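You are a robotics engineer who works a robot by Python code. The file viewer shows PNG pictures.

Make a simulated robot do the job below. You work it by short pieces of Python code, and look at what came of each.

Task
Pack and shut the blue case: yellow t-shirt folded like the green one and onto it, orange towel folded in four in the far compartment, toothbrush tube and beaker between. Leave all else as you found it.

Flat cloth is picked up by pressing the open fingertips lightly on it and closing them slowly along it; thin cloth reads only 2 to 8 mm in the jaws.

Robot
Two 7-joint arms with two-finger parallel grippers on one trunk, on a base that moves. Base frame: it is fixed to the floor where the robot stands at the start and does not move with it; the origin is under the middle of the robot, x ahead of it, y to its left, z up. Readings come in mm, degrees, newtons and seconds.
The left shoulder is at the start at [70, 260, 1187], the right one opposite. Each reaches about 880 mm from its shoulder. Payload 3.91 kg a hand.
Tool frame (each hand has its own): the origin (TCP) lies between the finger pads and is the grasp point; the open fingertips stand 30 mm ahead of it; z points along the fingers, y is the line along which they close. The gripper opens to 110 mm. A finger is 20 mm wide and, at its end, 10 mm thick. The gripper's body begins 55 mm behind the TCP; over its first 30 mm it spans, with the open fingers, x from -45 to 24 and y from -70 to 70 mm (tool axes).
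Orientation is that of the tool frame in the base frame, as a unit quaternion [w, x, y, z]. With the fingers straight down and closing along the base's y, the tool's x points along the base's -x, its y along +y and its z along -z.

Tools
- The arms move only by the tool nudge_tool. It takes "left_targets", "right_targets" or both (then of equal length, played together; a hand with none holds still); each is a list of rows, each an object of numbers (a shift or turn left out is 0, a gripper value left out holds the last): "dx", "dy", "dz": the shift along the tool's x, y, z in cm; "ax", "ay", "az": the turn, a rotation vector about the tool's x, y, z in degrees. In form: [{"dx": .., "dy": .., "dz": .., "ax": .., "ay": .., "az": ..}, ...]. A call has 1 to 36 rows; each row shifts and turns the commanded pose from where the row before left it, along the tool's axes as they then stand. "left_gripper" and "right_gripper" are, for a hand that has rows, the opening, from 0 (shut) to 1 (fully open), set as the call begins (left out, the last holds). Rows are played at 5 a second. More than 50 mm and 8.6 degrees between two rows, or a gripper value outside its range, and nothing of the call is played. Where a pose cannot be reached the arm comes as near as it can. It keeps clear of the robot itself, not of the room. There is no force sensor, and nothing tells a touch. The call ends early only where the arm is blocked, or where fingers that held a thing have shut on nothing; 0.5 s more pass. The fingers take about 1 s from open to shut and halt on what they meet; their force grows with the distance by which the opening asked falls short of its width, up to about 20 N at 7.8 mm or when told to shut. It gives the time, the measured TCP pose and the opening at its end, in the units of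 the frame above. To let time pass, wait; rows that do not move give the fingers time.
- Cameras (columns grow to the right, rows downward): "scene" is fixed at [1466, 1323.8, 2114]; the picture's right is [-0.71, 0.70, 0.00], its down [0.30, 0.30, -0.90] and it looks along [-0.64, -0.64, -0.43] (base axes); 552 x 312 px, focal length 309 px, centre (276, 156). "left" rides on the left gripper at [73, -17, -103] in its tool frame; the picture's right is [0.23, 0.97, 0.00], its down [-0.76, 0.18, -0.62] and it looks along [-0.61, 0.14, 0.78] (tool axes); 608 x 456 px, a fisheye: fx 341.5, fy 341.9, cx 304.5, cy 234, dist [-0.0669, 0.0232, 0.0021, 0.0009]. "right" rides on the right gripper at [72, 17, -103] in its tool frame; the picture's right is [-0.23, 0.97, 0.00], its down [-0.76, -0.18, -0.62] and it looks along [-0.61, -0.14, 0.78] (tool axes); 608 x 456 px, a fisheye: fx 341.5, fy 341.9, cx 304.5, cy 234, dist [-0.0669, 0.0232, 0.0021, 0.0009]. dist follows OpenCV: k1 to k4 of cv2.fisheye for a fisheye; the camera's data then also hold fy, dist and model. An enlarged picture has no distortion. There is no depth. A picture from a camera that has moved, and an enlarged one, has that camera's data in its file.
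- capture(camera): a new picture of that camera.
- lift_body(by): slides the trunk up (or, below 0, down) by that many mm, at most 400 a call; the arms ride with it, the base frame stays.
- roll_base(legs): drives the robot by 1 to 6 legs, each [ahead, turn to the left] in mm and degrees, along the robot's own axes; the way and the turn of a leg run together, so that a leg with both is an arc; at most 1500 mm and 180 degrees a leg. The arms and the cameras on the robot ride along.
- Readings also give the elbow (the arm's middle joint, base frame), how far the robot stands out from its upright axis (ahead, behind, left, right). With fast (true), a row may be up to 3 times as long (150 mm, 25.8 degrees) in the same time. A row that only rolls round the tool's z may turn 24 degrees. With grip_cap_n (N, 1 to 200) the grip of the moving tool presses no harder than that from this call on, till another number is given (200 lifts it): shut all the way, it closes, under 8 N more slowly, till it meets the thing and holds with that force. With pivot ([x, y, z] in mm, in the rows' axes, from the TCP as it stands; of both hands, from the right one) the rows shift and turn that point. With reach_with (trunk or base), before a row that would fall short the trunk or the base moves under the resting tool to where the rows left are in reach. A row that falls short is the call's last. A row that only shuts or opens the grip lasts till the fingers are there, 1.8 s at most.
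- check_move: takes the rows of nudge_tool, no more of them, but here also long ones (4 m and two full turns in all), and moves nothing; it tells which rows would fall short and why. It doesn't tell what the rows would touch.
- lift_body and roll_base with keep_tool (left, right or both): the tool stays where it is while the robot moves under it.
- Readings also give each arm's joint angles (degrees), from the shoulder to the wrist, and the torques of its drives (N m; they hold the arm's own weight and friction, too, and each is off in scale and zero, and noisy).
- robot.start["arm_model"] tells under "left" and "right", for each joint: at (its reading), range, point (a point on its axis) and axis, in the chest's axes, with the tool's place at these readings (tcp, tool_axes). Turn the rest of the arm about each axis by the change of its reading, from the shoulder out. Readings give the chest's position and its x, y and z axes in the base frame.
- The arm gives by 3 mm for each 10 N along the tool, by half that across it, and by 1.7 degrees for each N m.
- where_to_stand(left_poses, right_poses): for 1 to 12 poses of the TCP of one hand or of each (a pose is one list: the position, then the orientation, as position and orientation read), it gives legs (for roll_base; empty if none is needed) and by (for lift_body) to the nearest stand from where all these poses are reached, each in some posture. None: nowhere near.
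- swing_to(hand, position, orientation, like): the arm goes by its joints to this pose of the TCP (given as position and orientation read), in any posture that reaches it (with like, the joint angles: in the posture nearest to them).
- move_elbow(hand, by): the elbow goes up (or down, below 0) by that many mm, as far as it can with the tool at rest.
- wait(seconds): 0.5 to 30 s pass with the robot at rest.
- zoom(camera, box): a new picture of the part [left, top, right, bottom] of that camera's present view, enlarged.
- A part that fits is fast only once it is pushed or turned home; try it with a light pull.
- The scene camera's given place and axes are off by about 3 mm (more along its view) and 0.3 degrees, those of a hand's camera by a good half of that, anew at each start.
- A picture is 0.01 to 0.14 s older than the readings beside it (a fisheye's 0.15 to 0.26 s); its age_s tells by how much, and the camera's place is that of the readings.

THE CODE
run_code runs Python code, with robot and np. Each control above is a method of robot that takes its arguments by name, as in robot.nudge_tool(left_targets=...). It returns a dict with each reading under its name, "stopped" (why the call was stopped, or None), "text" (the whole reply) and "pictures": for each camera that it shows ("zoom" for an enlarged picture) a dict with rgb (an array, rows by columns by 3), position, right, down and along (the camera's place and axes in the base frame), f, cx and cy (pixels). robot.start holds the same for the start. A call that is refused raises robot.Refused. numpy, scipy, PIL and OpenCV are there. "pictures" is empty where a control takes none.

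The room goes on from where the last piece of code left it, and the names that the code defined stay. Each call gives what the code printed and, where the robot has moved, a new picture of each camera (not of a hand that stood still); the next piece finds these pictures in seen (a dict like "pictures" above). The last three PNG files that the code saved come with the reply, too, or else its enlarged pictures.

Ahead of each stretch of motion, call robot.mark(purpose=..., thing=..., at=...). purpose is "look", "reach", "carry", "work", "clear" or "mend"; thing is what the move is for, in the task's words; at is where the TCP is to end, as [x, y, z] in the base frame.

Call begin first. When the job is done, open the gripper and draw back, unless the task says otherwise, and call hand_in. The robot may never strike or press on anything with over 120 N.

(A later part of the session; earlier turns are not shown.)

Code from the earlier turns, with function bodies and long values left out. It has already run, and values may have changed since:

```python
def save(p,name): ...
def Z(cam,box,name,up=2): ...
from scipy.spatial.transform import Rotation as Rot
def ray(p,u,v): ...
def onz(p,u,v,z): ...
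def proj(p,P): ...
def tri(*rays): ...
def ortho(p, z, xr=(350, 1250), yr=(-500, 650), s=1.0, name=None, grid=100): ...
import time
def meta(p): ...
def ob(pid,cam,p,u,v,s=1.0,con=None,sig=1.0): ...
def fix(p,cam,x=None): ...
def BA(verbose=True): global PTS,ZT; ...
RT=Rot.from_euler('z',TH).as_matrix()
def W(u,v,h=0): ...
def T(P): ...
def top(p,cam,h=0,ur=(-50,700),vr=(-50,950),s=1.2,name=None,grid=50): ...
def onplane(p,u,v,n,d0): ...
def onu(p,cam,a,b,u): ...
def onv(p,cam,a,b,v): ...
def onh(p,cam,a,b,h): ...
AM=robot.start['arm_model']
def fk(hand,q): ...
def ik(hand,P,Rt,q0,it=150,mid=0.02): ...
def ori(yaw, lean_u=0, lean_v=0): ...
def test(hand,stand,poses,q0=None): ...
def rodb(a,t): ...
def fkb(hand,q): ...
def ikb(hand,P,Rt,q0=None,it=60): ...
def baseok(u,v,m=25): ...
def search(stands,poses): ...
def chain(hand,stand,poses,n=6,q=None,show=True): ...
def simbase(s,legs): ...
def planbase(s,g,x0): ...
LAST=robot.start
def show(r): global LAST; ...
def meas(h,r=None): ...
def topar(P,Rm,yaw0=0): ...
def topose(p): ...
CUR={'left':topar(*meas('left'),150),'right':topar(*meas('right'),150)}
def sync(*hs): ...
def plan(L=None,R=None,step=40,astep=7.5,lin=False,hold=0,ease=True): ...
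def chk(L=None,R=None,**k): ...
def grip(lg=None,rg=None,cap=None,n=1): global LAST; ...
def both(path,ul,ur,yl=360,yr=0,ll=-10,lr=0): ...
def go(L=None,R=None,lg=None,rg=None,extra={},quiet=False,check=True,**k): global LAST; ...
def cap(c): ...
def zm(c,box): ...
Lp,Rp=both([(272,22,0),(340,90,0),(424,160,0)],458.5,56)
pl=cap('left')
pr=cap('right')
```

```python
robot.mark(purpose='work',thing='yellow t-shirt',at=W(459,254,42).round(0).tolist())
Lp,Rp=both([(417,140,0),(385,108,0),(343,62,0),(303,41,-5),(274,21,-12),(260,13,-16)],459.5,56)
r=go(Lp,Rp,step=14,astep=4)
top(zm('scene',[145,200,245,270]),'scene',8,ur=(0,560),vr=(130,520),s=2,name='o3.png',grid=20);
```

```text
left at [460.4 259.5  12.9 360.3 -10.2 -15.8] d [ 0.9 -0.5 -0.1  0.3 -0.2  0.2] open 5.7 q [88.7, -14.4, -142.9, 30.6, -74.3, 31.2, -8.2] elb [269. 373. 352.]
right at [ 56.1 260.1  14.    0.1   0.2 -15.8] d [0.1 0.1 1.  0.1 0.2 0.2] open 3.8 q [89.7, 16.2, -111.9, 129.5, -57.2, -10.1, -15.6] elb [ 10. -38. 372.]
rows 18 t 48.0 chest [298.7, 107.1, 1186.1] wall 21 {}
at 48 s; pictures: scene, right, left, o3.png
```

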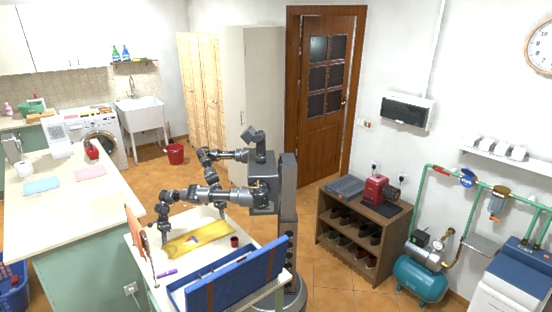

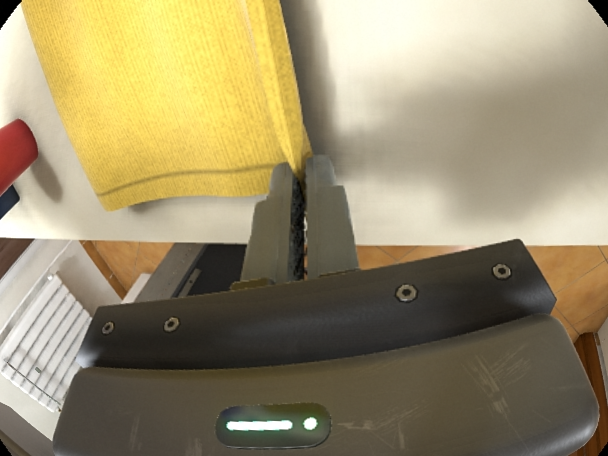

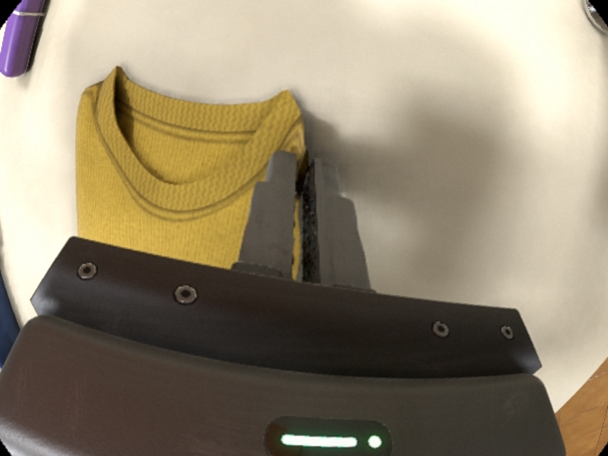

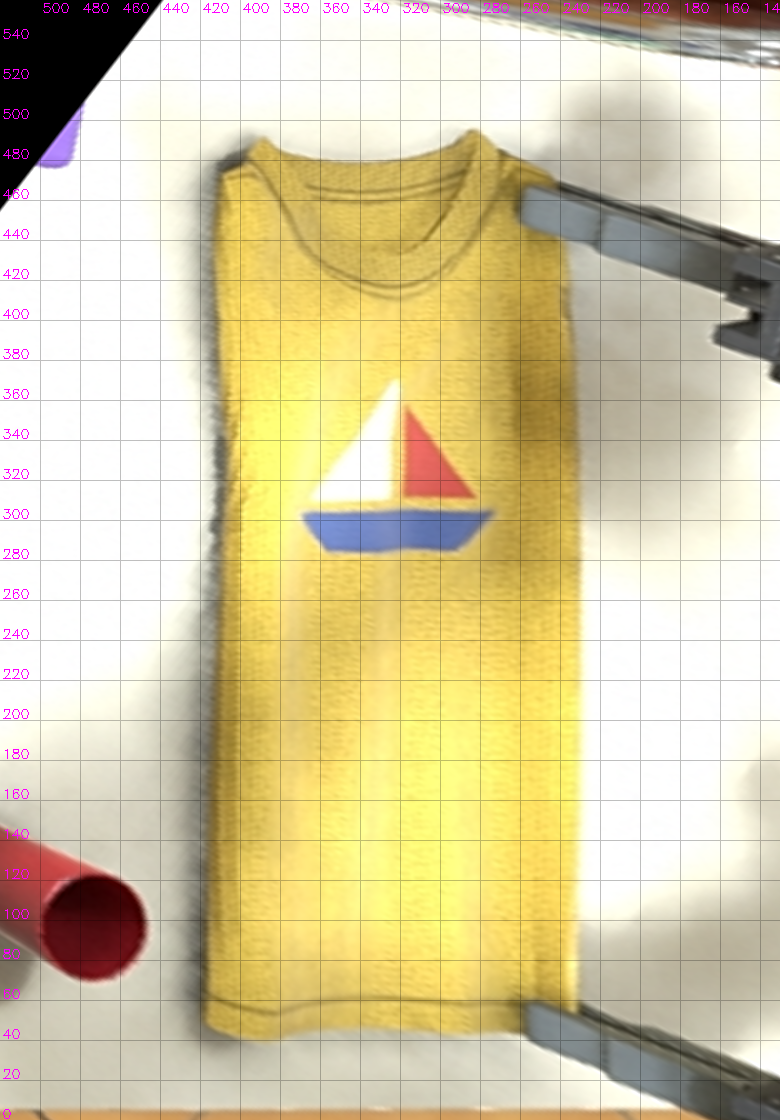

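```python
robot.mark(purpose='clear',thing='yellow t-shirt',at=W(459,250,50).round(0).tolist())
r=go([(459.5,259,13,360,-10,-16),(459.5,254,19,360,-10,-14)],[(56,259,13,0,0,-16),(56,254,19,0,0,-14)],lg=56,rg=56,step=2.5,astep=3)
st=[(-173,488,hd,cz) for hd in(-33,-10,0,5,10,15,20,30) for cz in(1187,1280)]
for name,yl,ll,lr in[('outer',90,-18,-22),('inner',-90,-5,-22)]:
    ps=[('left',260,405,0,(yl,0,0)),('right',260,258,0,(-90,0,-8)),('left',260,405,290,(yl,0,0)),('right',260,258,290,(-90,0,-8)),
    ('left',400,823,250,(yl,-10,ll)),('right',400,677,250,(-90,-10,lr)),('left',104,823,42,(yl,-15,ll)),('right',104,677,42,(-90,-15,lr))]
    o=search(st,ps);print(name)
    for s_,x in zip(st,o): print(s_,x.round(0))
```

```text
left at [460.6 253.8  18.8 360.  -10.1 -14. ] d [ 1.1 -0.2 -0.2 -0.  -0.1  0. ] open 55.9 q [90.2, -12.5, -138.4, 33.7, -74.1, 27.7, -7.8] elb [278. 379. 364.]
right at [ 55.8 254.3  19.5   0.1   0.1 -13.8] d [-0.2  0.3  0.5  0.1  0.1  0.2] open 55.6 q [91.2, 15.3, -112.0, 130.4, -58.7, -10.0, -13.5] elb [ 14. -34. 382.]
rows 5 t 49.6 chest [298.9, 107.0, 1186.0] wall 5 {}
outer
(-173, 488, -33, 1187) [  17.   19.   17.   20. -217. -384. -249. -242.]
(-173, 488, -33, 1280) [  17.   18.   14.   20. -193. -404.  -52. -125.]
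(-173, 488, -10, 1187) [  17.   20.   20.   18.    4. -100. -338. -104.]
(-173, 488, -10, 1280) [  16.   21.   20.   19.    6. -101. -496.  -23.]
(-173, 488, 0, 1187) [   8.   19.   11.   15.    8.    8. -212.  -53.]
(-173, 488, 0, 1280) [   8.   22.   10.   17.    9.    9. -131.   12.]
(-173, 488, 5, 1187) [   3.   18.    5.   13.    9.   15. -154.  -33.]
(-173, 488, 5, 1280) [  2.  22.   5.  12.  10.  16. -57.  15.]
(-173, 488, 10, 1187) [ -36.   16.   -3.   10.   10.   23. -101.  -17.]
(-173, 488, 10, 1280) [-49.  22. -10.   7.  11.  23.   0.  18.]
(-173, 488, 15, 1187) [-104.   12.  -64.    6.   11.   23.  -56.   -7.]
(-173, 488, 15, 1280) [-126.   24.  -72.    2.   11.   24.    3.   18.]
(-173, 488, 20, 1187) [-170.    9. -119.    1.   11.   23.  -15.    0.]
(-173, 488, 20, 1280) [-198.   21. -131.  -17.   11.   23.    7.   17.]
(-173, 488, 30, 1187) [-288.    3. -209. -100.    3.   21.    8.  -48.]
(-173, 488, 30, 1280) [-306.   17. -233. -139.    6.   22.    9.   14.]
inner
(-173, 488, -33, 1187) [  17.   19.   17.   20. -497. -384. -212. -242.]
(-173, 488, -33, 1280) [  17.   18.   14.   20.   16. -404.  -58. -125.]
(-173, 488, -10, 1187) [  18.   20.   21.   18.    5. -100. -564. -104.]
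(-173, 488, -10, 1280) [  17.   21.   21.   19.    8. -101. -212.  -23.]
(-173, 488, 0, 1187) [   8.   19.   11.   15.   11.    8. -205.  -53.]
(-173, 488, 0, 1280) [  8.  22.  10.  17.  13.   9. -29.  12.]
(-173, 488, 5, 1187) [   3.   18.    5.   13.   13.   15. -147.  -33.]
(-173, 488, 5, 1280) [ 2. 22.  5. 12. 14. 16. -2. 15.]
(-173, 488, 10, 1187) [ -36.   16.   -3.   10.   14.   23. -102.  -17.]
(-173, 488, 10, 1280) [-50.  22. -10.   7.  16.  23.   3.  18.]
(-173, 488, 15, 1187) [-104.   12.  -64.    6.   16.   23.  -59.   -7.]
(-173, 488, 15, 1280) [-127.   24.  -72.    2.   17.   24.    7.   18.]
(-173, 488, 20, 1187) [-170.    9. -118.    1.   17.   23.  -16.    0.]
(-173, 488, 20, 1280) [-199.   21. -131.  -17.   18.   23.   11.   17.]
(-173, 488, 30, 1187) [-288.    3. -209. -100.   10.   21.    8.  -48.]
(-173, 488, 30, 1280) [-321.   17. -233. -139.   12.   22.   16.   14.]
at 50 s; pictures: scene, right, left
```

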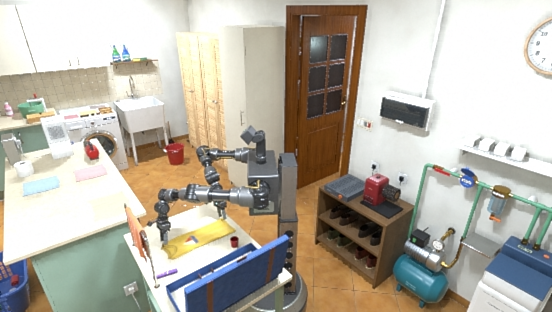

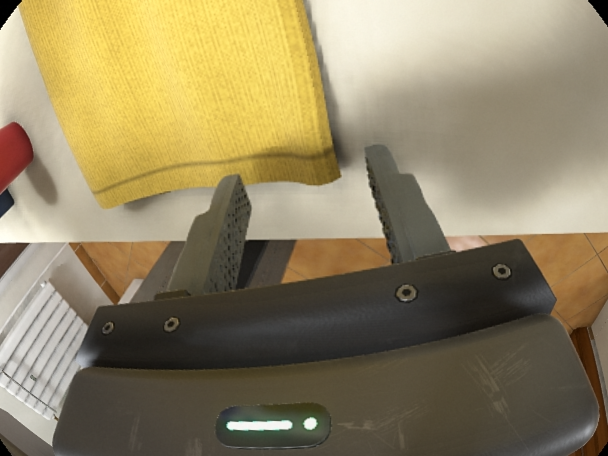

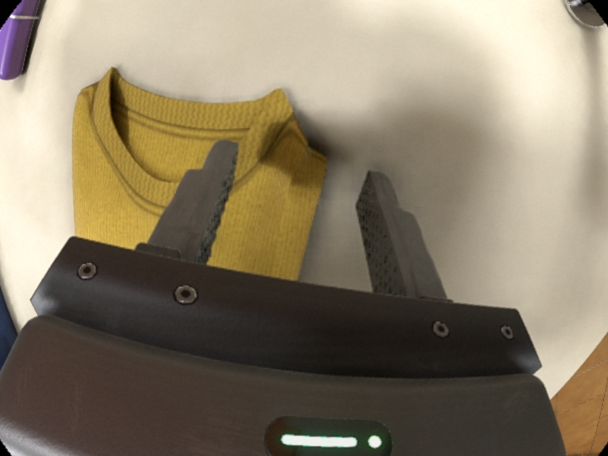

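```python
LID={'hinge':np.array([883.,66.]),'dir':np.array([np.sin(np.radians(10.5)),np.cos(np.radians(10.5))]),'len':265,'u':(64,581)}
def dlid(P):
    q=P[...,1:]-LID['hinge']; a=q@LID['dir']; b=q@np.array([LID['dir'][1],-LID['dir'][0]])
    d=np.stack([np.maximum(np.maximum(LID['u'][0]-P[...,0],P[...,0]-LID['u'][1]),0),np.maximum(np.maximum(-a,a-LID['len']),0),np.maximum(np.maximum(-b,b-30),0)],-1)
    return np.linalg.norm(d,axis=-1)
def caps(hand,q,Cc,Rc):
    p,Rm,pts,_=fk(hand,q); out=[]
    def seg(a,b,r):
        for t in np.linspace(0,1,8): out.append(np.r_[T(Cc+Rc@(a+(b-a)*t)),r])
    seg(pts[1],pts[3],55);seg(pts[3],pts[3],70);seg(pts[3],pts[4],50);seg(pts[4],pts[5],52);seg(pts[5],p-100*Rm[:,2],42)
    sy=-17 if hand=='left' else 17
    seg(p+Rm@[80,sy,-108],p+Rm@[90,sy,-115],24)
    seg(p+Rm@[-12,-45,-75],p+Rm@[-12,45,-75],35)
    return np.array(out)
def standCR(s):
    Cc=W(s[0],s[1]);Cc[2]=s[3];return Cc,RT@Rot.from_euler('z',s[2],degrees=True).as_matrix()
def nowCR(r=None):
    r=LAST if r is None else r
    return np.array(r['chest position']),np.array(r['chest axes']).T
def scan(hand,s,par,n=60,verbose=True,dfun=dlid):
    Cc,Rc=standCR(s);P,Rt=topose(np.array(par,float));lo,hi=np.array(AM[hand]['range']).T
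    rng=np.random.default_rng(0);q0=np.array([100,25,-100,90,-55,10,0.])+rng.normal(size=(n,7))*[30,35,35,20,25,30,60];q0=np.clip(q0,lo,hi)
    q,err,mg,pts=ikb(hand,np.tile(Rc.T@(P-Cc),(n,1)),np.tile(Rc.T@Rt,(n,1,1)),q0,it=30)
    ok=np.where(err<3)[0];res=[]
    for i in ok:
        c=caps(hand,q[i],Cc,Rc);res.append(np.r_[T(Cc+Rc@pts[i,3]),(dfun(c[:,:3])-c[:,3]).min(),mg[i],q[i]])
    res=np.array(res)
    if len(res)==0: print(hand,s,par,'none');return
    res=res[np.argsort(res[:,2])]
    if verbose:
        for k in sorted(set([0,len(res)//2,len(res)-1])): print('  ',hand[0],'elb',res[k,:3].round(0),'clear %.0f mg %.0f'%tuple(res[k,3:5]),res[k,5:].round(0))
    return res
for s in[(-173,488,15,1330),(-173,488,15,1400),(-173,488,25,1350),(-240,500,15,1300)]:
    print(s)
    for par in[(400,823,250,270,-10,-5),(250,823,140,270,-10,-8),(104,823,44,270,-12,-8)]: print(par);scan('left',s,par)
    for par in[(400,677,250,-90,-10,-22),(104,677,44,-90,-12,-22)]: print(par);scan('right',s,par)
```

```text
(-173, 488, 15, 1330)
(400, 823, 250, 270, -10, -5)
   l elb [160. 924. 604.] clear 72 mg 16 [ 104.   16. -115.   80.  -68.    6. -130.]
   l elb [160. 920. 614.] clear 72 mg 19 [ 105.   15. -119.   81.  -65.    8. -129.]
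   l elb [160. 910. 631.] clear 72 mg 21 [ 109.   13. -126.   82.  -59.   11. -126.]
(250, 823, 140, 270, -10, -8)
   l elb [133. 982. 532.] clear 57 mg 15 [  93.   25. -117.  112.  -69.  -19. -109.]
   l elb [135. 980. 537.] clear 57 mg 16 [  94.   25. -118.  113.  -68.  -19. -109.]
   l elb [162. 909. 624.] clear 58 mg 0 [ 108.   12. -147.  114.  -40.  -13. -102.]
(104, 823, 44, 270, -12, -8)
   l elb [-226.  741.  154.] clear 40 mg 12 [ -13.   -0.    1.  129.  -21. -103.   94.]
   l elb [  98. 1001.  422.] clear 6 mg 12 [  75.   30. -124.  128.  -72.  -48.  -96.]
   l elb [102. 998. 427.] clear 9 mg 14 [  76.   29. -126.  128.  -70.  -48.  -95.]
(400, 677, 250, -90, -10, -22)
   r elb [333. 333. 520.] clear 244 mg 16 [ 88.   8. -89.  83. -68. -11.  87.]
   r elb [333. 335. 547.] clear 244 mg 22 [ 93.   8. -97.  84. -62.  -7.  91.]
   r elb [327. 342. 584.] clear 244 mg 29 [ 100.    6. -109.   86.  -52.   -1.   97.]
(104, 677, 44, -90, -12, -22)
   r elb [ 14. 327. 160.] clear 207 mg 18 [  8.  -5. -51. 106. -56. -89.  33.]
   r elb [244. 425. 340.] clear 207 mg 13 [  61.   -9. -108.  104.  -71.  -54.  122.]
   r elb [251. 452. 384.] clear 207 mg 9 [  69.  -14. -118.  105.  -63.  -50.  129.]
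(-173, 488, 15, 1400)
(400, 823, 250, 270, -10, -5)
   l elb [ 90. 775. 327.] clear 72 mg 2 [  39.   -8.   -1.   83.  -22. -113.  100.]
   l elb [169. 920. 629.] clear 72 mg 22 [  97.   15. -118.   77.  -62.    1. -131.]
   l elb [171. 910. 648.] clear 72 mg 21 [ 100.   13. -126.   78.  -56.    5. -127.]
(250, 823, 140, 270, -10, -8)
   l elb [-65. 756. 236.] clear 57 mg 6 [  11.   -4.   -0.  107.  -30. -109.  103.]
   l elb [129. 979. 539.] clear 57 mg 18 [  82.   25. -116.  104.  -66.  -26. -117.]
   l elb [173. 911. 625.] clear 58 mg 0 [  98.   11. -147.  107.  -39.  -18. -106.]
(104, 823, 44, 270, -12, -8)
   l elb [-184.  725.  222.] clear 31 mg 0 [ -7.  -6.  17. 114. -84. -93. 140.]
   l elb [  40. 1016.  421.] clear -4 mg 21 [  59.   35. -112.  115.  -63.  -54. -119.]
   l elb [  63. 1008.  440.] clear 6 mg 26 [  64.   32. -121.  116.  -58.  -53. -116.]
(400, 677, 250, -90, -10, -22)
   r elb [322. 334. 510.] clear 244 mg 14 [ 76.   7. -80.  77. -70. -22.  76.]
   r elb [330. 336. 553.] clear 244 mg 24 [ 83.   7. -95.  80. -60. -14.  84.]
   r elb [330. 346. 597.] clear 244 mg 29 [  91.    6. -110.   82.  -49.   -7.   91.]
(104, 677, 44, -90, -12, -22)
   r elb [-61. 323. 227.] clear 207 mg 16 [ -3.  -7. -61.  96.  39. -72. -55.]
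   r elb [205. 359. 328.] clear 207 mg 22 [  45.   -1. -102.   94.  -50.  -62.   85.]
   r elb [226. 496. 471.] clear 207 mg 0 [  72.  -23. -141.   96.  -37.  -44.  128.]
(-173, 488, 25, 1350)
(400, 823, 250, 270, -10, -5)
   l elb [ 84. 800. 327.] clear 59 mg 3 [  49.  -11.  -22.   73.   11. -112.   79.]
   l elb [134. 877. 609.] clear 72 mg 21 [ 101.   -2. -121.   63.  -62.   13. -137.]
   l elb [134. 869. 625.] clear 72 mg 19 [ 104.   -3. -128.   66.  -55.   18. -132.]
(250, 823, 140, 270, -10, -8)
   l elb [-54. 761. 208.] clear 57 mg 0 [  19.   -9.  -11.  103.  -25. -115.  100.]
   l elb [ 97. 963. 537.] clear 57 mg 18 [  90.   13. -117.  100.  -66.  -17. -119.]
   l elb [104. 952. 559.] clear 57 mg 23 [  94.   10. -124.  100.  -60.  -14. -116.]
(104, 823, 44, 270, -12, -8)
   l elb [-229.  747.  170.] clear 40 mg 15 [  -6.    1.   -9.  119.  -28. -100.  101.]
   l elb [  34. 1006.  424.] clear 6 mg 15 [  72.   23. -118.  117.  -69.  -45. -111.]
   l elb [  47. 1000.  439.] clear 14 mg 20 [  75.   21. -123.  117.  -64.  -44. -110.]
(400, 677, 250, -90, -10, -22)
   r elb [376. 334. 529.] clear 244 mg 16 [ 87.  22. -90.  95. -68. -16.  95.]
   r elb [376. 336. 554.] clear 244 mg 22 [ 91.  21. -98.  96. -62. -13.  98.]
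   r elb [373. 343. 588.] clear 244 mg 30 [  98.   20. -109.   98.  -54.   -9.  101.]
(104, 677, 44, -90, -12, -22)
   r elb [ 78. 308. 179.] clear 207 mg 28 [ 10.   5. -56. 110. -43. -87.  36.]
   r elb [266. 462. 348.] clear 207 mg 11 [  59.   -3. -110.  108.  -73.  -59.  132.]
   r elb [236. 570. 475.] clear 207 mg 1 [  81.  -22. -141.  110.  -47.  -47.  152.]
(-240, 500, 15, 1300)
(400, 823, 250, 270, -10, -5)
   l elb [ 91. 794. 316.] clear 63 mg 0 [  56.   -9.   -4.   68.  -14. -115.   97.]
   l elb [119. 860. 585.] clear 72 mg 20 [ 106.    3. -125.   56.  -64.   22. -139.]
   l elb [117. 855. 596.] clear 72 mg 16 [ 108.    2. -131.   59.  -59.   25. -134.]
(250, 823, 140, 270, -10, -8)
   l elb [ 86. 962. 526.] clear 57 mg 15 [  96.   20. -116.   99.  -69.  -10. -116.]
   l elb [ 87. 959. 532.] clear 57 mg 17 [  97.   19. -118.  100.  -67.  -10. -116.]
   l elb [102. 888. 615.] clear 59 mg 0 [ 112.    7. -147.  103.  -38.   -1. -105.]
(104, 823, 44, 270, -12, -8)
   l elb [-210.  744.  122.] clear 40 mg 5 [  -1.   -5.    0.  123.  -28. -110.   99.]
   l elb [ 57. 997. 434.] clear 16 mg 14 [  82.   26. -121.  122.  -70.  -37. -100.]
   l elb [ 62. 992. 444.] clear 22 mg 17 [  84.   25. -124.  122.  -67.  -37.  -99.]
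(400, 677, 250, -90, -10, -22)
   r elb [265. 349. 502.] clear 244 mg 13 [ 90.   7. -85.  67. -71.  -6.  73.]
   r elb [264. 348. 532.] clear 244 mg 21 [ 95.   7. -97.  70. -63.   2.  79.]
   r elb [259. 352. 564.] clear 244 mg 29 [ 101.    6. -109.   72.  -53.    8.   86.]
(104, 677, 44, -90, -12, -22)
   r elb [213. 393. 336.] clear 207 mg 14 [  65.   -1. -102.  106.  -70.  -48.  114.]
   r elb [219. 401. 353.] clear 207 mg 18 [  68.   -2. -106.  107.  -66.  -47.  116.]
   r elb [216. 465. 456.] clear 207 mg 10 [  86.  -13. -129.  109.  -45.  -39.  129.]
at 50 s; pictures: none, as the robot has not moved
```

```python
def summ(hand,s,par,hmin=300):
    res=scan(hand,s,par,n=80,verbose=False)
    if res is None: return
    res=res[(res[:,2]>hmin)&(res[:,7]<-60)]
    if len(res)==0: print('   ',hand[0],par,'no elbow-up');return
    b=res[np.argmax(res[:,4])]
    print('   ',hand[0],par,'clear %.0f..%.0f'%(res[:,3].min(),res[:,3].max()),'best mg %.0f clear %.0f'%(b[4],b[3]),'elb',b[:3].round(0),b[5:].round(0))
for s in[(-173,488,15,1350),(-173,488,30,1350),(-230,450,15,1330),(-230,450,25,1330)]:
    print(s)
    for par in[(400,823,250,450,-10,-20),(250,823,140,450,-10,-22),(104,823,44,450,-15,-22),(104,823,44,270,-15,-15)]: summ('left',s,par)
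    for par in[(400,677,250,-90,-10,-26),(104,677,44,-90,-15,-26),(104,677,44,-90,-15,-34)]: summ('right',s,par)
```

```text
(-173, 488, 15, 1350)
    l (400, 823, 250, 450, -10, -20) clear 86..86 best mg 12 clear 86 elb [186. 859. 621.] [ 103.    5. -124.   77.  -72.    1.   57.]
    l (250, 823, 140, 450, -10, -22) clear 49..49 best mg 11 clear 49 elb [182. 893. 558.] [  94.   10. -129.  108.  -73.  -20.   85.]
    l (104, 823, 44, 450, -15, -22) clear -11..33 best mg 11 clear 33 elb [ -27. 1009.  306.] [  42.   37. -114.  124.   55. -104.  -56.]
    l (104, 823, 44, 270, -15, -15) clear 16..35 best mg 7 clear 35 elb [144. 929. 431.] [  75.   16. -135.  125.  -77.  -53.  -77.]
    r (400, 677, 250, -90, -10, -26) clear 250..250 best mg 32 clear 250 elb [336. 320. 564.] [  93.   10. -104.   87.  -52.   -7.   92.]
    r (104, 677, 44, -90, -15, -26) clear 212..212 best mg 20 clear 212 elb [224. 374. 302.] [  50.   -3. -103.  104.  -61.  -66.  102.]
    r (104, 677, 44, -90, -15, -34) clear 224..224 best mg 27 clear 224 elb [241. 330. 304.] [  52.    4. -113.  108.  -22.  -67.   74.]
(-173, 488, 30, 1350)
    l (400, 823, 250, 450, -10, -20) clear 86..86 best mg 5 clear 86 elb [133. 800. 566.] [  95.  -18. -113.   42.  -78.   -2.   31.]
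    l (250, 823, 140, 450, -10, -22) clear 49..49 best mg 12 clear 49 elb [112. 882. 545.] [  92.   -5. -124.   91.  -72.  -17.   69.]
    l (104, 823, 44, 450, -15, -22) clear 33..33 best mg 9 clear 33 elb [ 94. 893. 452.] [  78.   -3. -137.  112.  -75.  -43.   95.]
    l (104, 823, 44, 270, -15, -15) clear 21..32 best mg 12 clear 32 elb [ 54. 957. 438.] [  76.    9. -127.  114.  -72.  -46. -100.]
    r (400, 677, 250, -90, -10, -26) clear 250..250 best mg 32 clear 250 elb [395. 327. 577.] [  96.   30. -108.  105.  -52.  -15.  102.]
    r (104, 677, 44, -90, -15, -26) clear 212..212 best mg 13 clear 212 elb [264. 544. 398.] [  69.  -10. -128.  112.  -68.  -62.  154.]
    r (104, 677, 44, -90, -15, -34) clear 224..224 best mg 27 clear 224 elb [294. 380. 303.] [  51.   14. -120.  116.    1.  -76.   65.]
(-230, 450, 15, 1330)
    l (400, 823, 250, 450, -10, -20) clear 86..86 best mg 11 clear 86 elb [136. 803. 584.] [ 101.    2. -123.   55.  -73.    6.   38.]
    l (250, 823, 140, 450, -10, -22) clear 49..49 best mg 12 clear 49 elb [113. 881. 547.] [  95.   14. -126.   97.  -72.  -16.   69.]
    l (104, 823, 44, 450, -15, -22) clear 33..33 best mg 10 clear 33 elb [101. 889. 456.] [  82.   15. -137.  118.  -74.  -44.   96.]
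    l (104, 823, 44, 270, -15, -15) clear 11..36 best mg 14 clear 36 elb [ 55. 955. 443.] [  79.   28. -126.  119.  -70.  -46. -101.]
    r (400, 677, 250, -90, -10, -26) clear 250..250 best mg 26 clear 250 elb [268. 329. 529.] [ 90.   3. -95.  64. -58.  -1.  77.]
    r (104, 677, 44, -90, -15, -26) clear 212..212 best mg 20 clear 212 elb [183. 344. 304.] [ 54.  -3. -96.  96. -59. -58.  93.]
    r (104, 677, 44, -90, -15, -34) clear 224..224 best mg 26 clear 224 elb [195. 304. 301.] [  54.    3. -103.  101.  -34.  -58.   77.]
(-230, 450, 25, 1330)
    l (400, 823, 250, 450, -10, -20) clear 84..86 best mg -0 clear 86 elb [103. 719. 538.] [  96.  -22. -145.   25.  -66.   31.   31.]
    l (250, 823, 140, 450, -10, -22) clear 49..49 best mg 12 clear 49 elb [ 72. 864. 534.] [  93.    2. -122.   84.  -72.  -14.   59.]
    l (104, 823, 44, 450, -15, -22) clear 33..33 best mg 13 clear 33 elb [ 47. 900. 458.] [  82.    8. -132.  109.  -71.  -40.   83.]
    l (104, 823, 44, 270, -15, -15) clear 28..46 best mg 19 clear 46 elb [ 13. 948. 454.] [  81.   17. -126.  111.  -65.  -41. -110.]
    r (400, 677, 250, -90, -10, -26) clear 250..250 best mg 34 clear 250 elb [313. 322. 566.] [  97.   17. -108.   82.  -50.   -2.   92.]
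    r (104, 677, 44, -90, -15, -26) clear 212..212 best mg 23 clear 212 elb [236. 410. 354.] [  64.    0. -109.  104.  -60.  -57.  117.]
    r (104, 677, 44, -90, -15, -34) clear 224..224 best mg 34 clear 224 elb [235. 332. 303.] [  54.   11. -104.  108.  -34.  -64.   84.]
at 50 s; pictures: none, as the robot has not moved
```

```python
robot.mark(purpose='reach',thing='yellow t-shirt',at=W(260,332,90).round(0).tolist())
Lp=[(452,262,50,362,-10,-11),(360,365,95,405,-5,-6),(260,402,65,450,0,-6)]
Rp=[(60,254,50,-2,0,-12),(150,254,95,-45,0,-10),(260,258,65,-90,0,-10)]
r=go(Lp,Rp,step=34)
top(zm('scene',[145,200,245,270]),'scene',10,ur=(0,560),vr=(130,520),s=2,name='o3.png',grid=20)
top(cap('left'),'left',10,ur=(0,560),vr=(130,520),s=2,name='o1.png',grid=20)
top(cap('right'),'right',10,ur=(0,560),vr=(130,520),s=2,name='o2.png',grid=20);
```

```text
left at [260.7 401.8  64.2 450.1  -0.   -5.9] d [ 0.7 -0.2 -0.8  0.1 -0.   0.1] open 55.9 q [102.7, 19.0, -114.7, 122.7, -70.6, 3.5, 134.4] elb [384. 547. 454.]
right at [259.5 259.   65.2 -89.9   0.4  -9.6] d [-0.5  1.   0.2  0.1  0.4  0.4] open 55.6 q [95.8, -2.5, -105.8, 84.1, -66.9, 13.3, 54.7] elb [ 81.  63. 416.]
rows 14 t 52.7 chest [299.0, 107.0, 1186.6] wall 2 {}
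at 53 s; pictures: scene, right, left, o3.png, o1.png, o2.png
```

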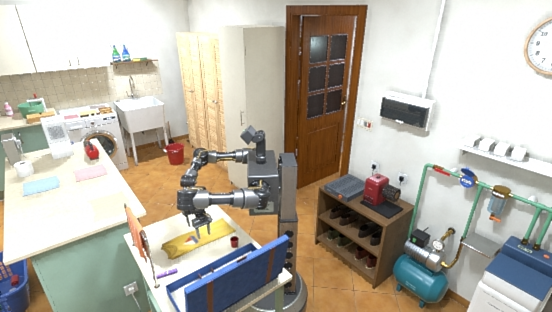

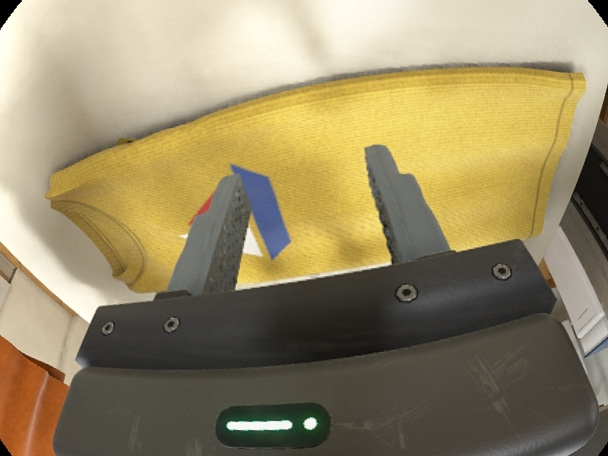

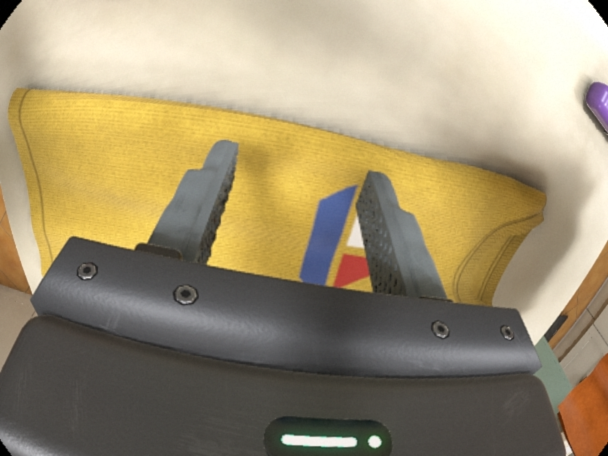

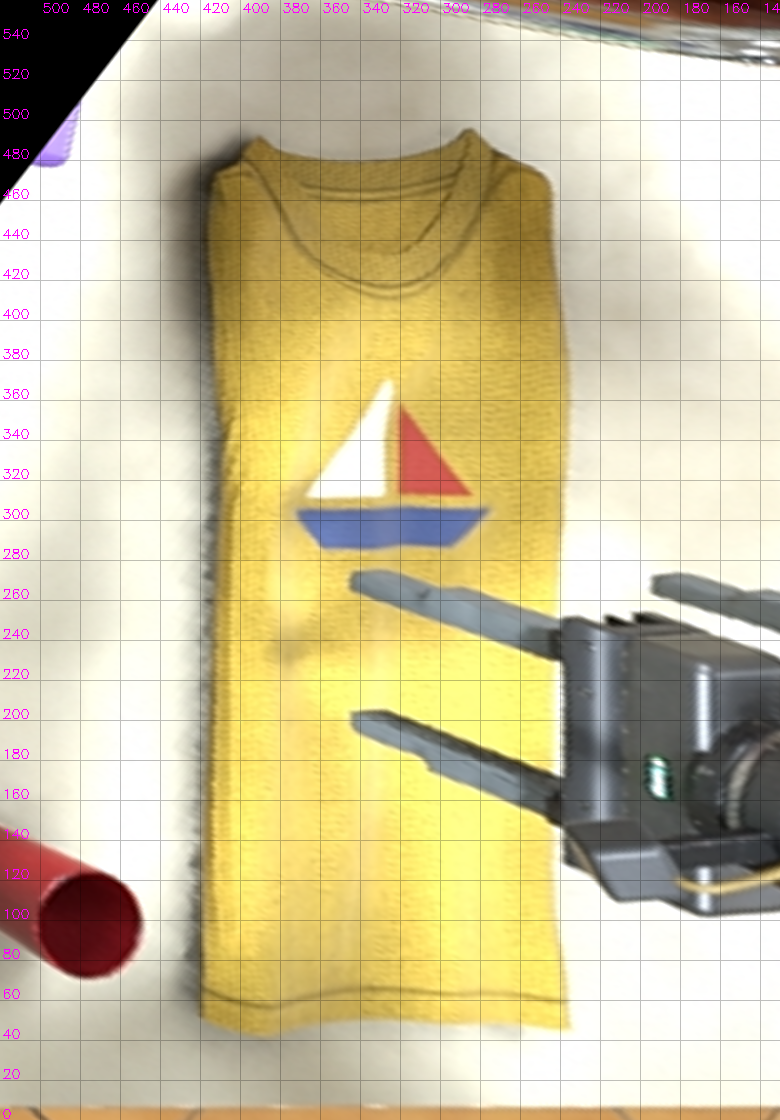

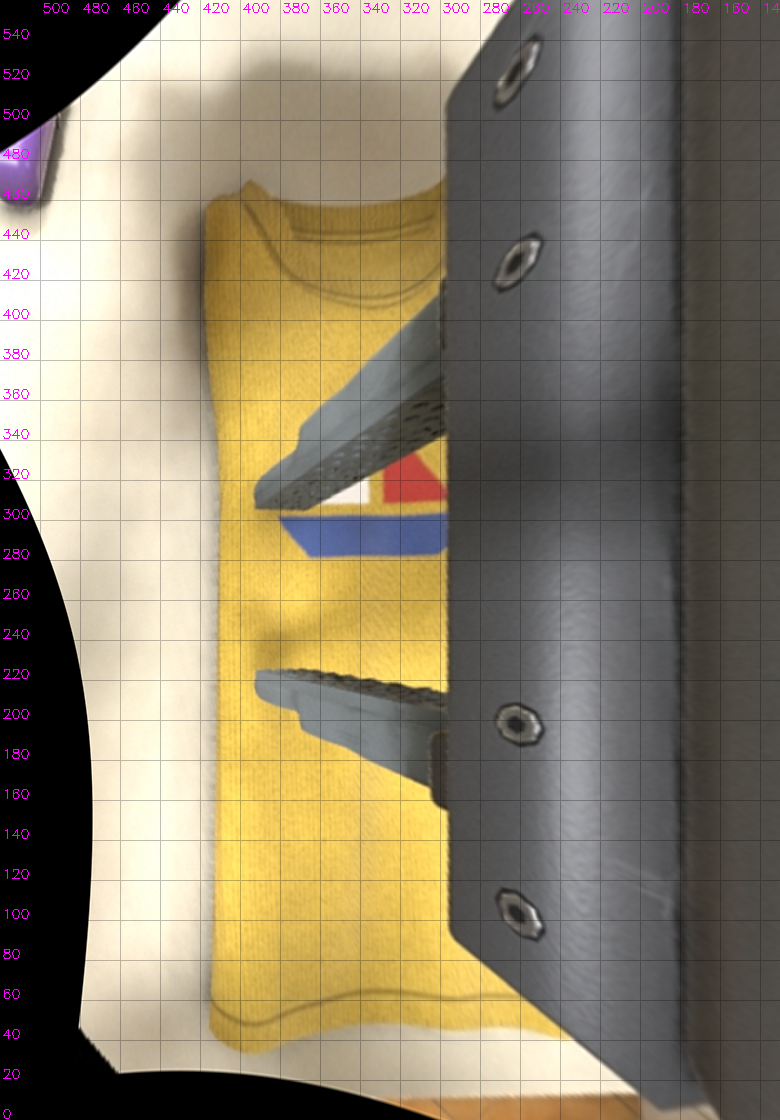

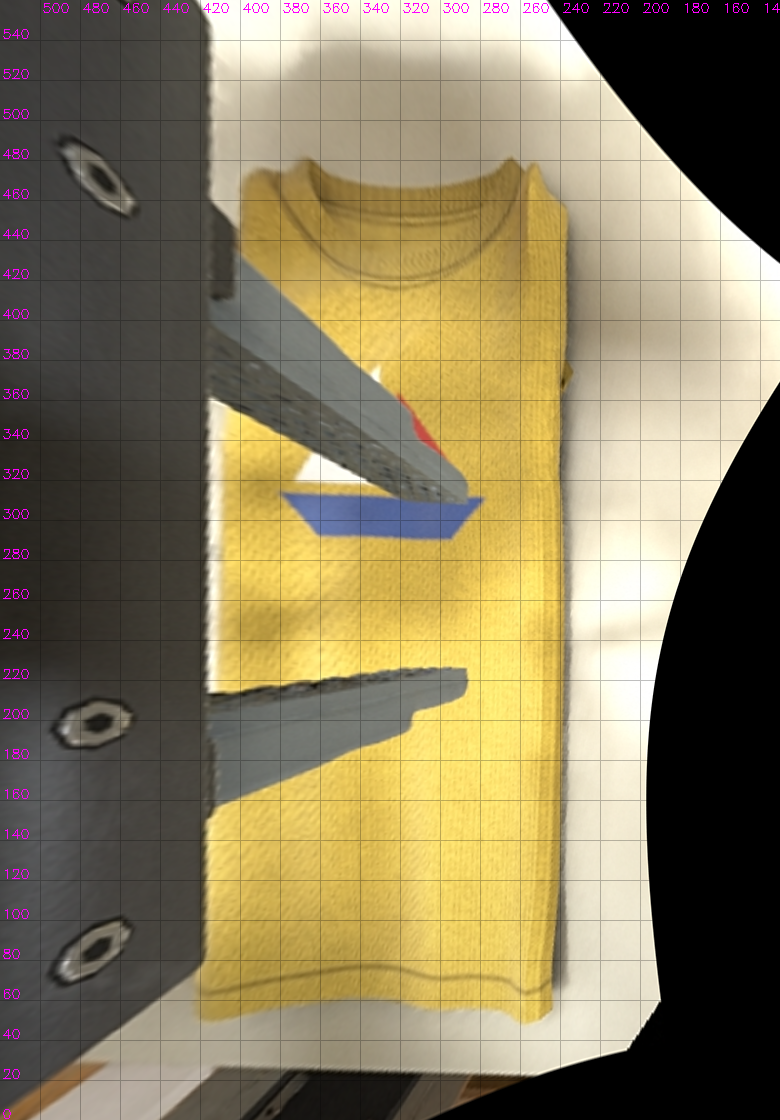

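```python
r=go([(259,398,20,450,0,-5),(259,398,2.0,450,0,-5)],[(260,259,20,-90,0,-8),(260,259,2.0,-90,0,-8)],step=14)
```

```text
left at [259.6 397.4   4.  450.2  -0.3  -4.8] d [ 0.6 -0.6  2.   0.2 -0.3  0.2] open 55.4 q [95.3, 17.7, -118.6, 117.9, -67.4, -4.7, 131.1] elb [387. 537. 406.]
right at [259.5 259.7   5.1 -89.9  -0.   -7.8] d [-0.5  0.7  3.1  0.1 -0.   0.2] open 55.6 q [90.7, -5.0, -111.3, 80.4, -62.8, 9.0, 53.2] elb [ 90.  76. 380.]
rows 6 t 54.3 chest [297.6, 107.6, 1187.0] wall 5 {}
at 54 s; pictures: scene, right, left
```

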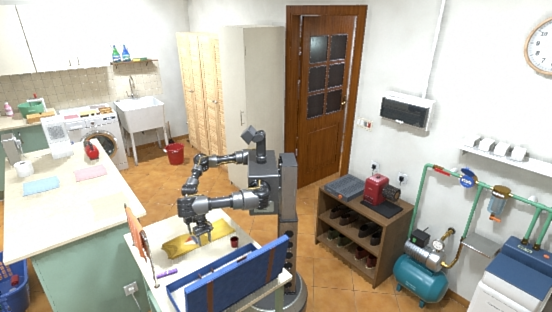

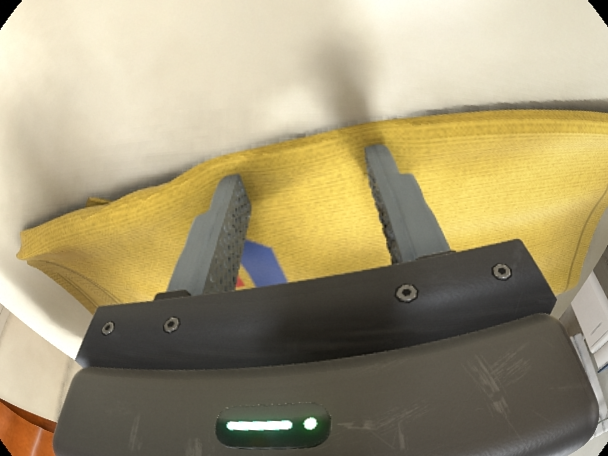

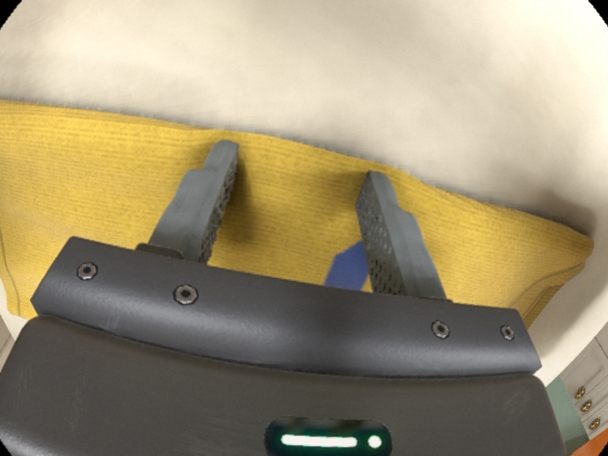

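```python
robot.mark(purpose='work',thing='yellow t-shirt',at=W(260,330,32).round(0).tolist())
r=grip(0,0,cap=7.5)
a=Z('left',[200,70,420,260],'z1.png',up=1.3);b=Z('right',[200,70,420,260],'z2.png',up=1.3);c=Z('scene',[155,205,245,265],'z3.png',up=2)
```

```text
left d [ 0.4 -0.6  2.3  0.1 -0.4  0.3] open 10.8
right d [-0.4  0.7  3.2  0.1 -0.2  0.2] open 10.8
t 59.2 None []
at 59 s; pictures: scene, right, left, z1.png, z2.png, z3.png
```

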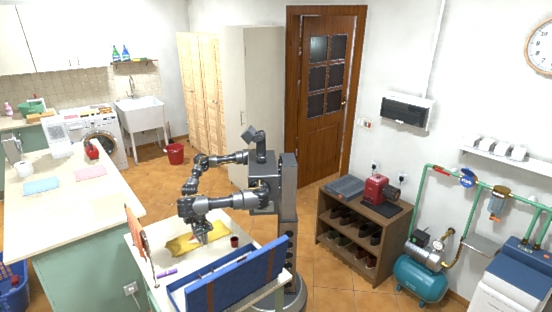

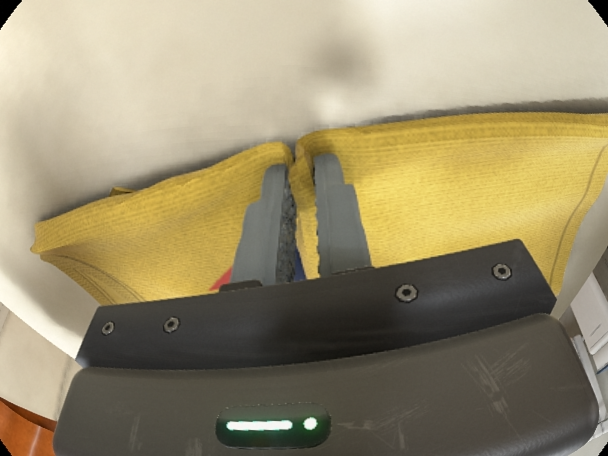

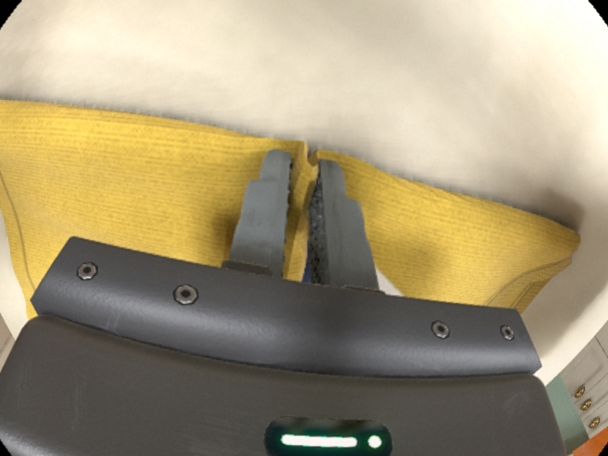

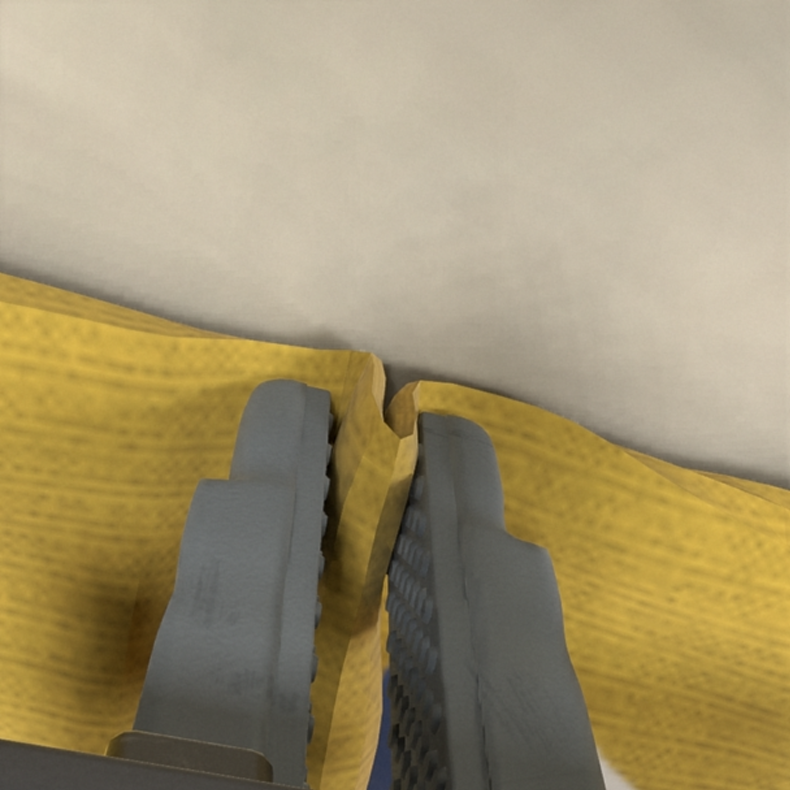

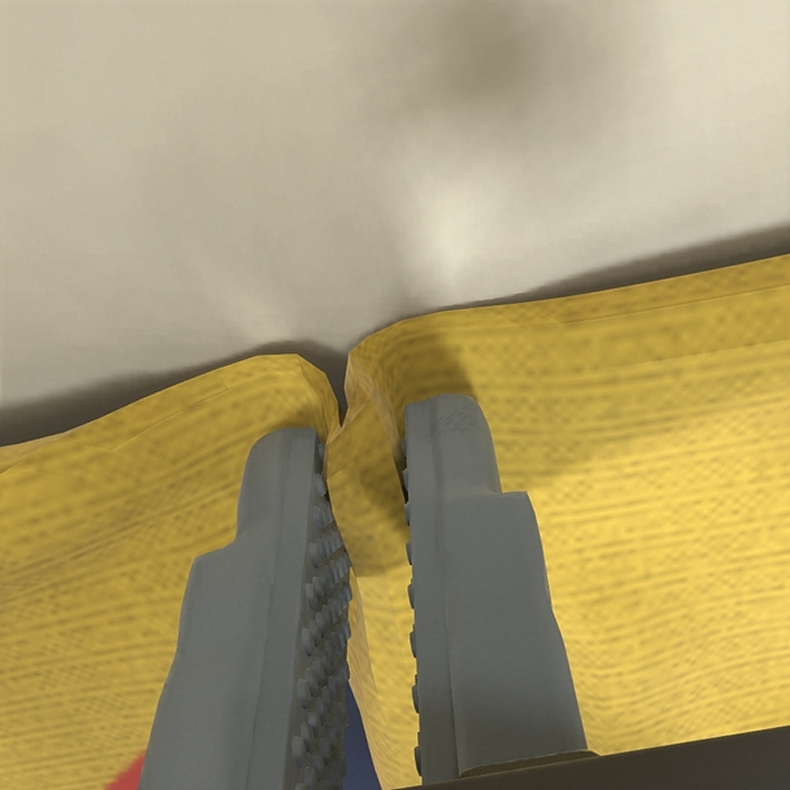

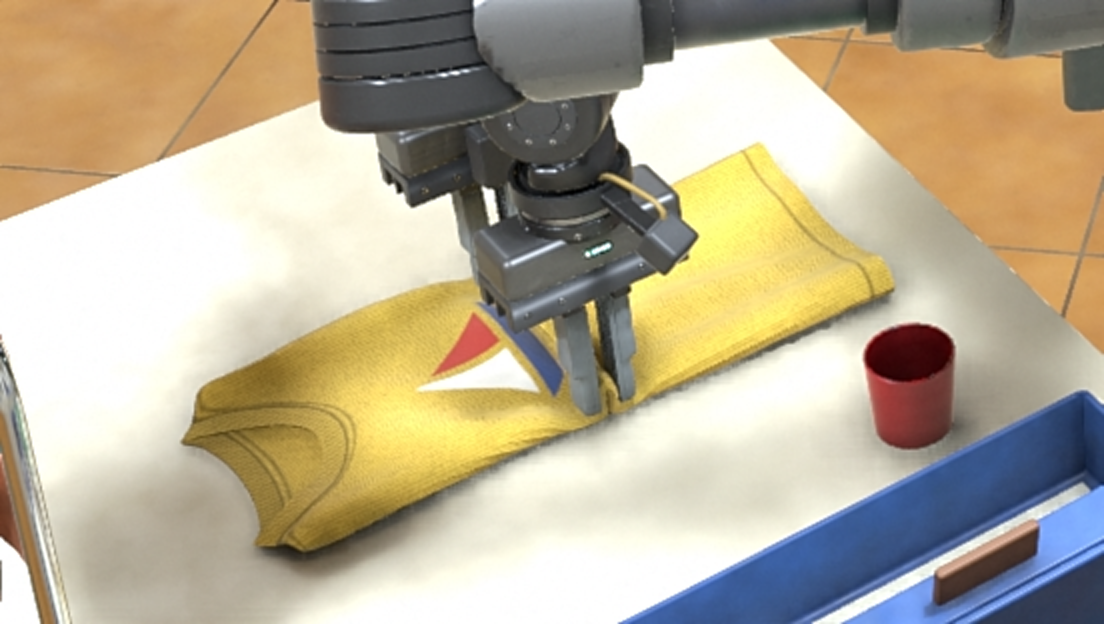

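```python
for s in[(-173,488,-33.7,1380),(-173,488,10,1380),(-173,488,15,1380),(-173,488,20,1380)]:
    print(s)
    for vc in(370,410,440):
        summ('left',s,(320,vc+70,300,450,0,-5));summ('right',s,(320,vc-70,300,-90,0,-10))
for s in[(-173,488,10,1380),(-173,488,15,1380),(-173,488,20,1380)]:
    print(s)
    for par in[(400,820,250,450,-10,-20),(104,820,44,450,-15,-20),(104,820,44,450,-8,-18)]: summ('left',s,par)
    for par in[(400,680,250,-90,-10,-24),(104,680,44,-90,-15,-24)]: summ('right',s,par)
```

```text
(-173, 488, -33.7, 1380)
    l (320, 440, 300, 450, 0, -5) clear 313..313 best mg 16 clear 313 elb [388. 618. 696.] [ 112.   29. -121.  122.  -68.    9.  123.]
    r (320, 300, 300, -90, 0, -10) clear 606..606 best mg 8 clear 606 elb [106. 141. 632.] [ 100.  -15. -107.   64.  -69.   24.   48.]
    l (320, 480, 300, 450, 0, -5) clear 313..313 best mg 15 clear 313 elb [391. 656. 694.] [ 113.   35. -122.  128.  -69.    7.  122.]
    r (320, 340, 300, -90, 0, -10) clear 567..567 best mg 4 clear 567 elb [112. 170. 631.] [ 100.  -19. -106.   62.  -69.   24.   51.]
    l (320, 510, 300, 450, 0, -5) clear 313..313 best mg 13 clear 313 elb [393. 689. 685.] [ 113.   40. -121.  131.  -71.    6.  121.]
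    r (320, 370, 300, -90, 0, -10) clear 538..539 best mg 0 clear 538 elb [115. 193. 629.] [ 100.  -23. -106.   60.  -69.   24.   53.]
(-173, 488, 10, 1380)
left (-173, 488, 10, 1380) (320, 440, 300, 450, 0, -5) none
    r (320, 300, 300, -90, 0, -10) clear 606..606 best mg 19 clear 606 elb [248.  32. 652.] [ 108.   48. -114.  122.  -65.    6.   83.]
    l (320, 480, 300, 450, 0, -5) clear 305..309 best mg 3 clear 305 elb [208. 658. 661.] [ 106.  -20. -112.   72.  -73.   22.   82.]
    r (320, 340, 300, -90, 0, -10) clear 567..567 best mg 21 clear 567 elb [268.  68. 658.] [ 107.   42. -114.  121.  -63.    5.   89.]
    l (320, 510, 300, 450, 0, -5) clear 301..305 best mg 7 clear 301 elb [214. 688. 667.] [ 106.  -16. -112.   78.  -72.   20.   83.]
    r (320, 370, 300, -90, 0, -10) clear 538..538 best mg 22 clear 538 elb [281.  97. 662.] [ 107.   37. -114.  120.  -62.    5.   92.]
(-173, 488, 15, 1380)
left (-173, 488, 15, 1380) (320, 440, 300, 450, 0, -5) none
    r (320, 300, 300, -90, 0, -10) clear 606..606 best mg 17 clear 606 elb [259.  27. 645.] [ 109.   56. -115.  127.  -67.    4.   85.]
left (-173, 488, 15, 1380) (320, 480, 300, 450, 0, -5) none
    r (320, 340, 300, -90, 0, -10) clear 567..567 best mg 18 clear 567 elb [282.  63. 646.] [ 107.   49. -112.  126.  -66.    3.   91.]
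    l (320, 510, 300, 450, 0, -5) clear 309..312 best mg 1 clear 309 elb [190. 677. 659.] [ 106.  -22. -112.   70.  -73.   22.   77.]
    r (320, 370, 300, -90, 0, -10) clear 538..538 best mg 19 clear 538 elb [297.  92. 650.] [ 106.   44. -112.  125.  -65.    3.   95.]
(-173, 488, 20, 1380)
left (-173, 488, 20, 1380) (320, 440, 300, 450, 0, -5) none
    r (320, 300, 300, -90, 0, -10) clear 606..606 best mg 13 clear 606 elb [267.  22. 626.] [ 107.   64. -111.  131.  -71.    3.   86.]
left (-173, 488, 20, 1380) (320, 480, 300, 450, 0, -5) none
    r (320, 340, 300, -90, 0, -10) clear 567..567 best mg 13 clear 567 elb [294.  58. 628.] [ 105.   58. -108.  131.  -71.    2.   93.]
left (-173, 488, 20, 1380) (320, 510, 300, 450, 0, -5) none
    r (320, 370, 300, -90, 0, -10) clear 538..538 best mg 14 clear 538 elb [312.  87. 632.] [ 104.   53. -107.  130.  -70.    1.   97.]
(-173, 488, 10, 1380)
    l (400, 820, 250, 450, -10, -20) clear 88..88 best mg 12 clear 88 elb [209. 870. 634.] [ 101.   11. -124.   83.  -72.   -4.   61.]
    l (104, 820, 44, 450, -15, -20) clear -36..30 best mg 18 clear 30 elb [ -90. 1009.  302.] [ 20.  44. -84. 122.  31. -97. -49.]
    l (104, 820, 44, 450, -8, -18) clear 23..23 best mg 9 clear 23 elb [170. 908. 442.] [  72.   18. -135.  119.  -75.  -46.  101.]
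    r (400, 680, 250, -90, -10, -24) clear 244..244 best mg 24 clear 244 elb [308. 331. 540.] [ 84.   1. -94.  75. -60. -11.  80.]
    r (104, 680, 44, -90, -15, -24) clear 207..207 best mg 20 clear 207 elb [180. 339. 300.] [  43.   -3. -100.   95.  -49.  -66.   78.]
(-173, 488, 15, 1380)
    l (400, 820, 250, 450, -10, -20) clear 88..88 best mg 12 clear 88 elb [190. 858. 625.] [  99.    4. -123.   75.  -72.   -2.   56.]
    l (104, 820, 44, 450, -15, -20) clear -9..30 best mg 8 clear 16 elb [-18. 989. 322.] [  42.   33. -120.  117.   76. -101.  -70.]
    l (104, 820, 44, 450, -8, -18) clear 23..23 best mg 11 clear 23 elb [148. 914. 450.] [  73.   14. -135.  115.  -73.  -43.   95.]
    r (400, 680, 250, -90, -10, -24) clear 244..244 best mg 31 clear 244 elb [333. 333. 569.] [  89.    8. -103.   83.  -53.   -9.   89.]
    r (104, 680, 44, -90, -15, -24) clear 207..207 best mg 22 clear 207 elb [201. 355. 302.] [  44.   -1. -100.   98.  -51.  -67.   85.]
(-173, 488, 20, 1380)
    l (400, 820, 250, 450, -10, -20) clear 88..88 best mg 12 clear 88 elb [172. 842. 615.] [  98.   -3. -122.   66.  -72.   -1.   50.]
    l (104, 820, 44, 450, -15, -20) clear 28..30 best mg 8 clear 30 elb [131. 894. 446.] [  73.    6. -139.  114.  -75.  -49.  101.]
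    l (104, 820, 44, 450, -8, -18) clear 23..23 best mg 12 clear 23 elb [121. 922. 453.] [  74.   11. -133.  112.  -72.  -41.   89.]
    r (400, 680, 250, -90, -10, -24) clear 244..244 best mg 35 clear 244 elb [355. 338. 590.] [  93.   14. -109.   91.  -49.  -10.   95.]
    r (104, 680, 44, -90, -15, -24) clear 207..207 best mg 25 clear 207 elb [220. 373. 304.] [ 44.   2. -99. 101. -55. -69.  92.]
at 59 s; pictures: none, as the robot has not moved
```

```python
robot.mark(purpose='carry',thing='yellow t-shirt',at=W(320,380,330).round(0).tolist())
Lp=[(266,398.5,25,450,0,-5),(305,412,100,450,0,-6)];Rp=[(266,258.5,25,-90,0,-8),(305,272,100,-90,0,-10)]
r=go(Lp,Rp,step=16,extra={'grip_cap_n':16})
t0=time.time()
r=robot.lift_body(by=195);show(r);sync();print(CUR,time.time()-t0)
c=Z('scene',[155,190,245,265],'z3.png',up=2)
```

```text
left at [305.2 411.7  99.5 450.1  -0.3  -6.1] d [ 0.2 -0.3 -0.5  0.1 -0.3 -0.1] open 7.8 q [109.0, 23.6, -116.8, 119.5, -70.3, 9.5, 126.0] elb [385. 581. 488.]
right at [304.7 273.5 100.7 -89.9  -0.1  -9.5] d [-0.3  1.5  0.7  0.1 -0.1  0.5] open 7.6 q [99.6, -9.6, -106.2, 70.7, -68.8, 21.0, 49.5] elb [ 98. 108. 438.]
rows 8 t 61.3 chest [298.6, 106.7, 1185.5] wall 15 {}
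left tip [305.8 411.8 293.3] x [-0.    0.99  0.11] z [ 0.01  0.11 -0.99] open 7.8 q [108.9, 23.5, -117.0, 119.5, -70.2, 9.3, 126.0] elbow [385. 581. 684.]
right tip [305.6 272.6 294.3] x [ 0.   -0.99 -0.17] z [-0.01  0.17 -0.99] open 7.6 q [99.8, -9.7, -107.2, 70.3, -67.8, 22.2, 49.5] elbow [ 98. 109. 634.]
t 64.7 stopped None base [-173.  488.] -33.6 chest [299.3, 106.4, 1381.0]
{'left': array([305.76, 411.76, 293.27, 450.15,  -0.35,  -6.12]), 'right': array([305.61, 272.63, 294.34, -89.95,   0.37,  -9.82])} 21.07153820991516
at 65 s; pictures: scene, right, left, z3.png
```

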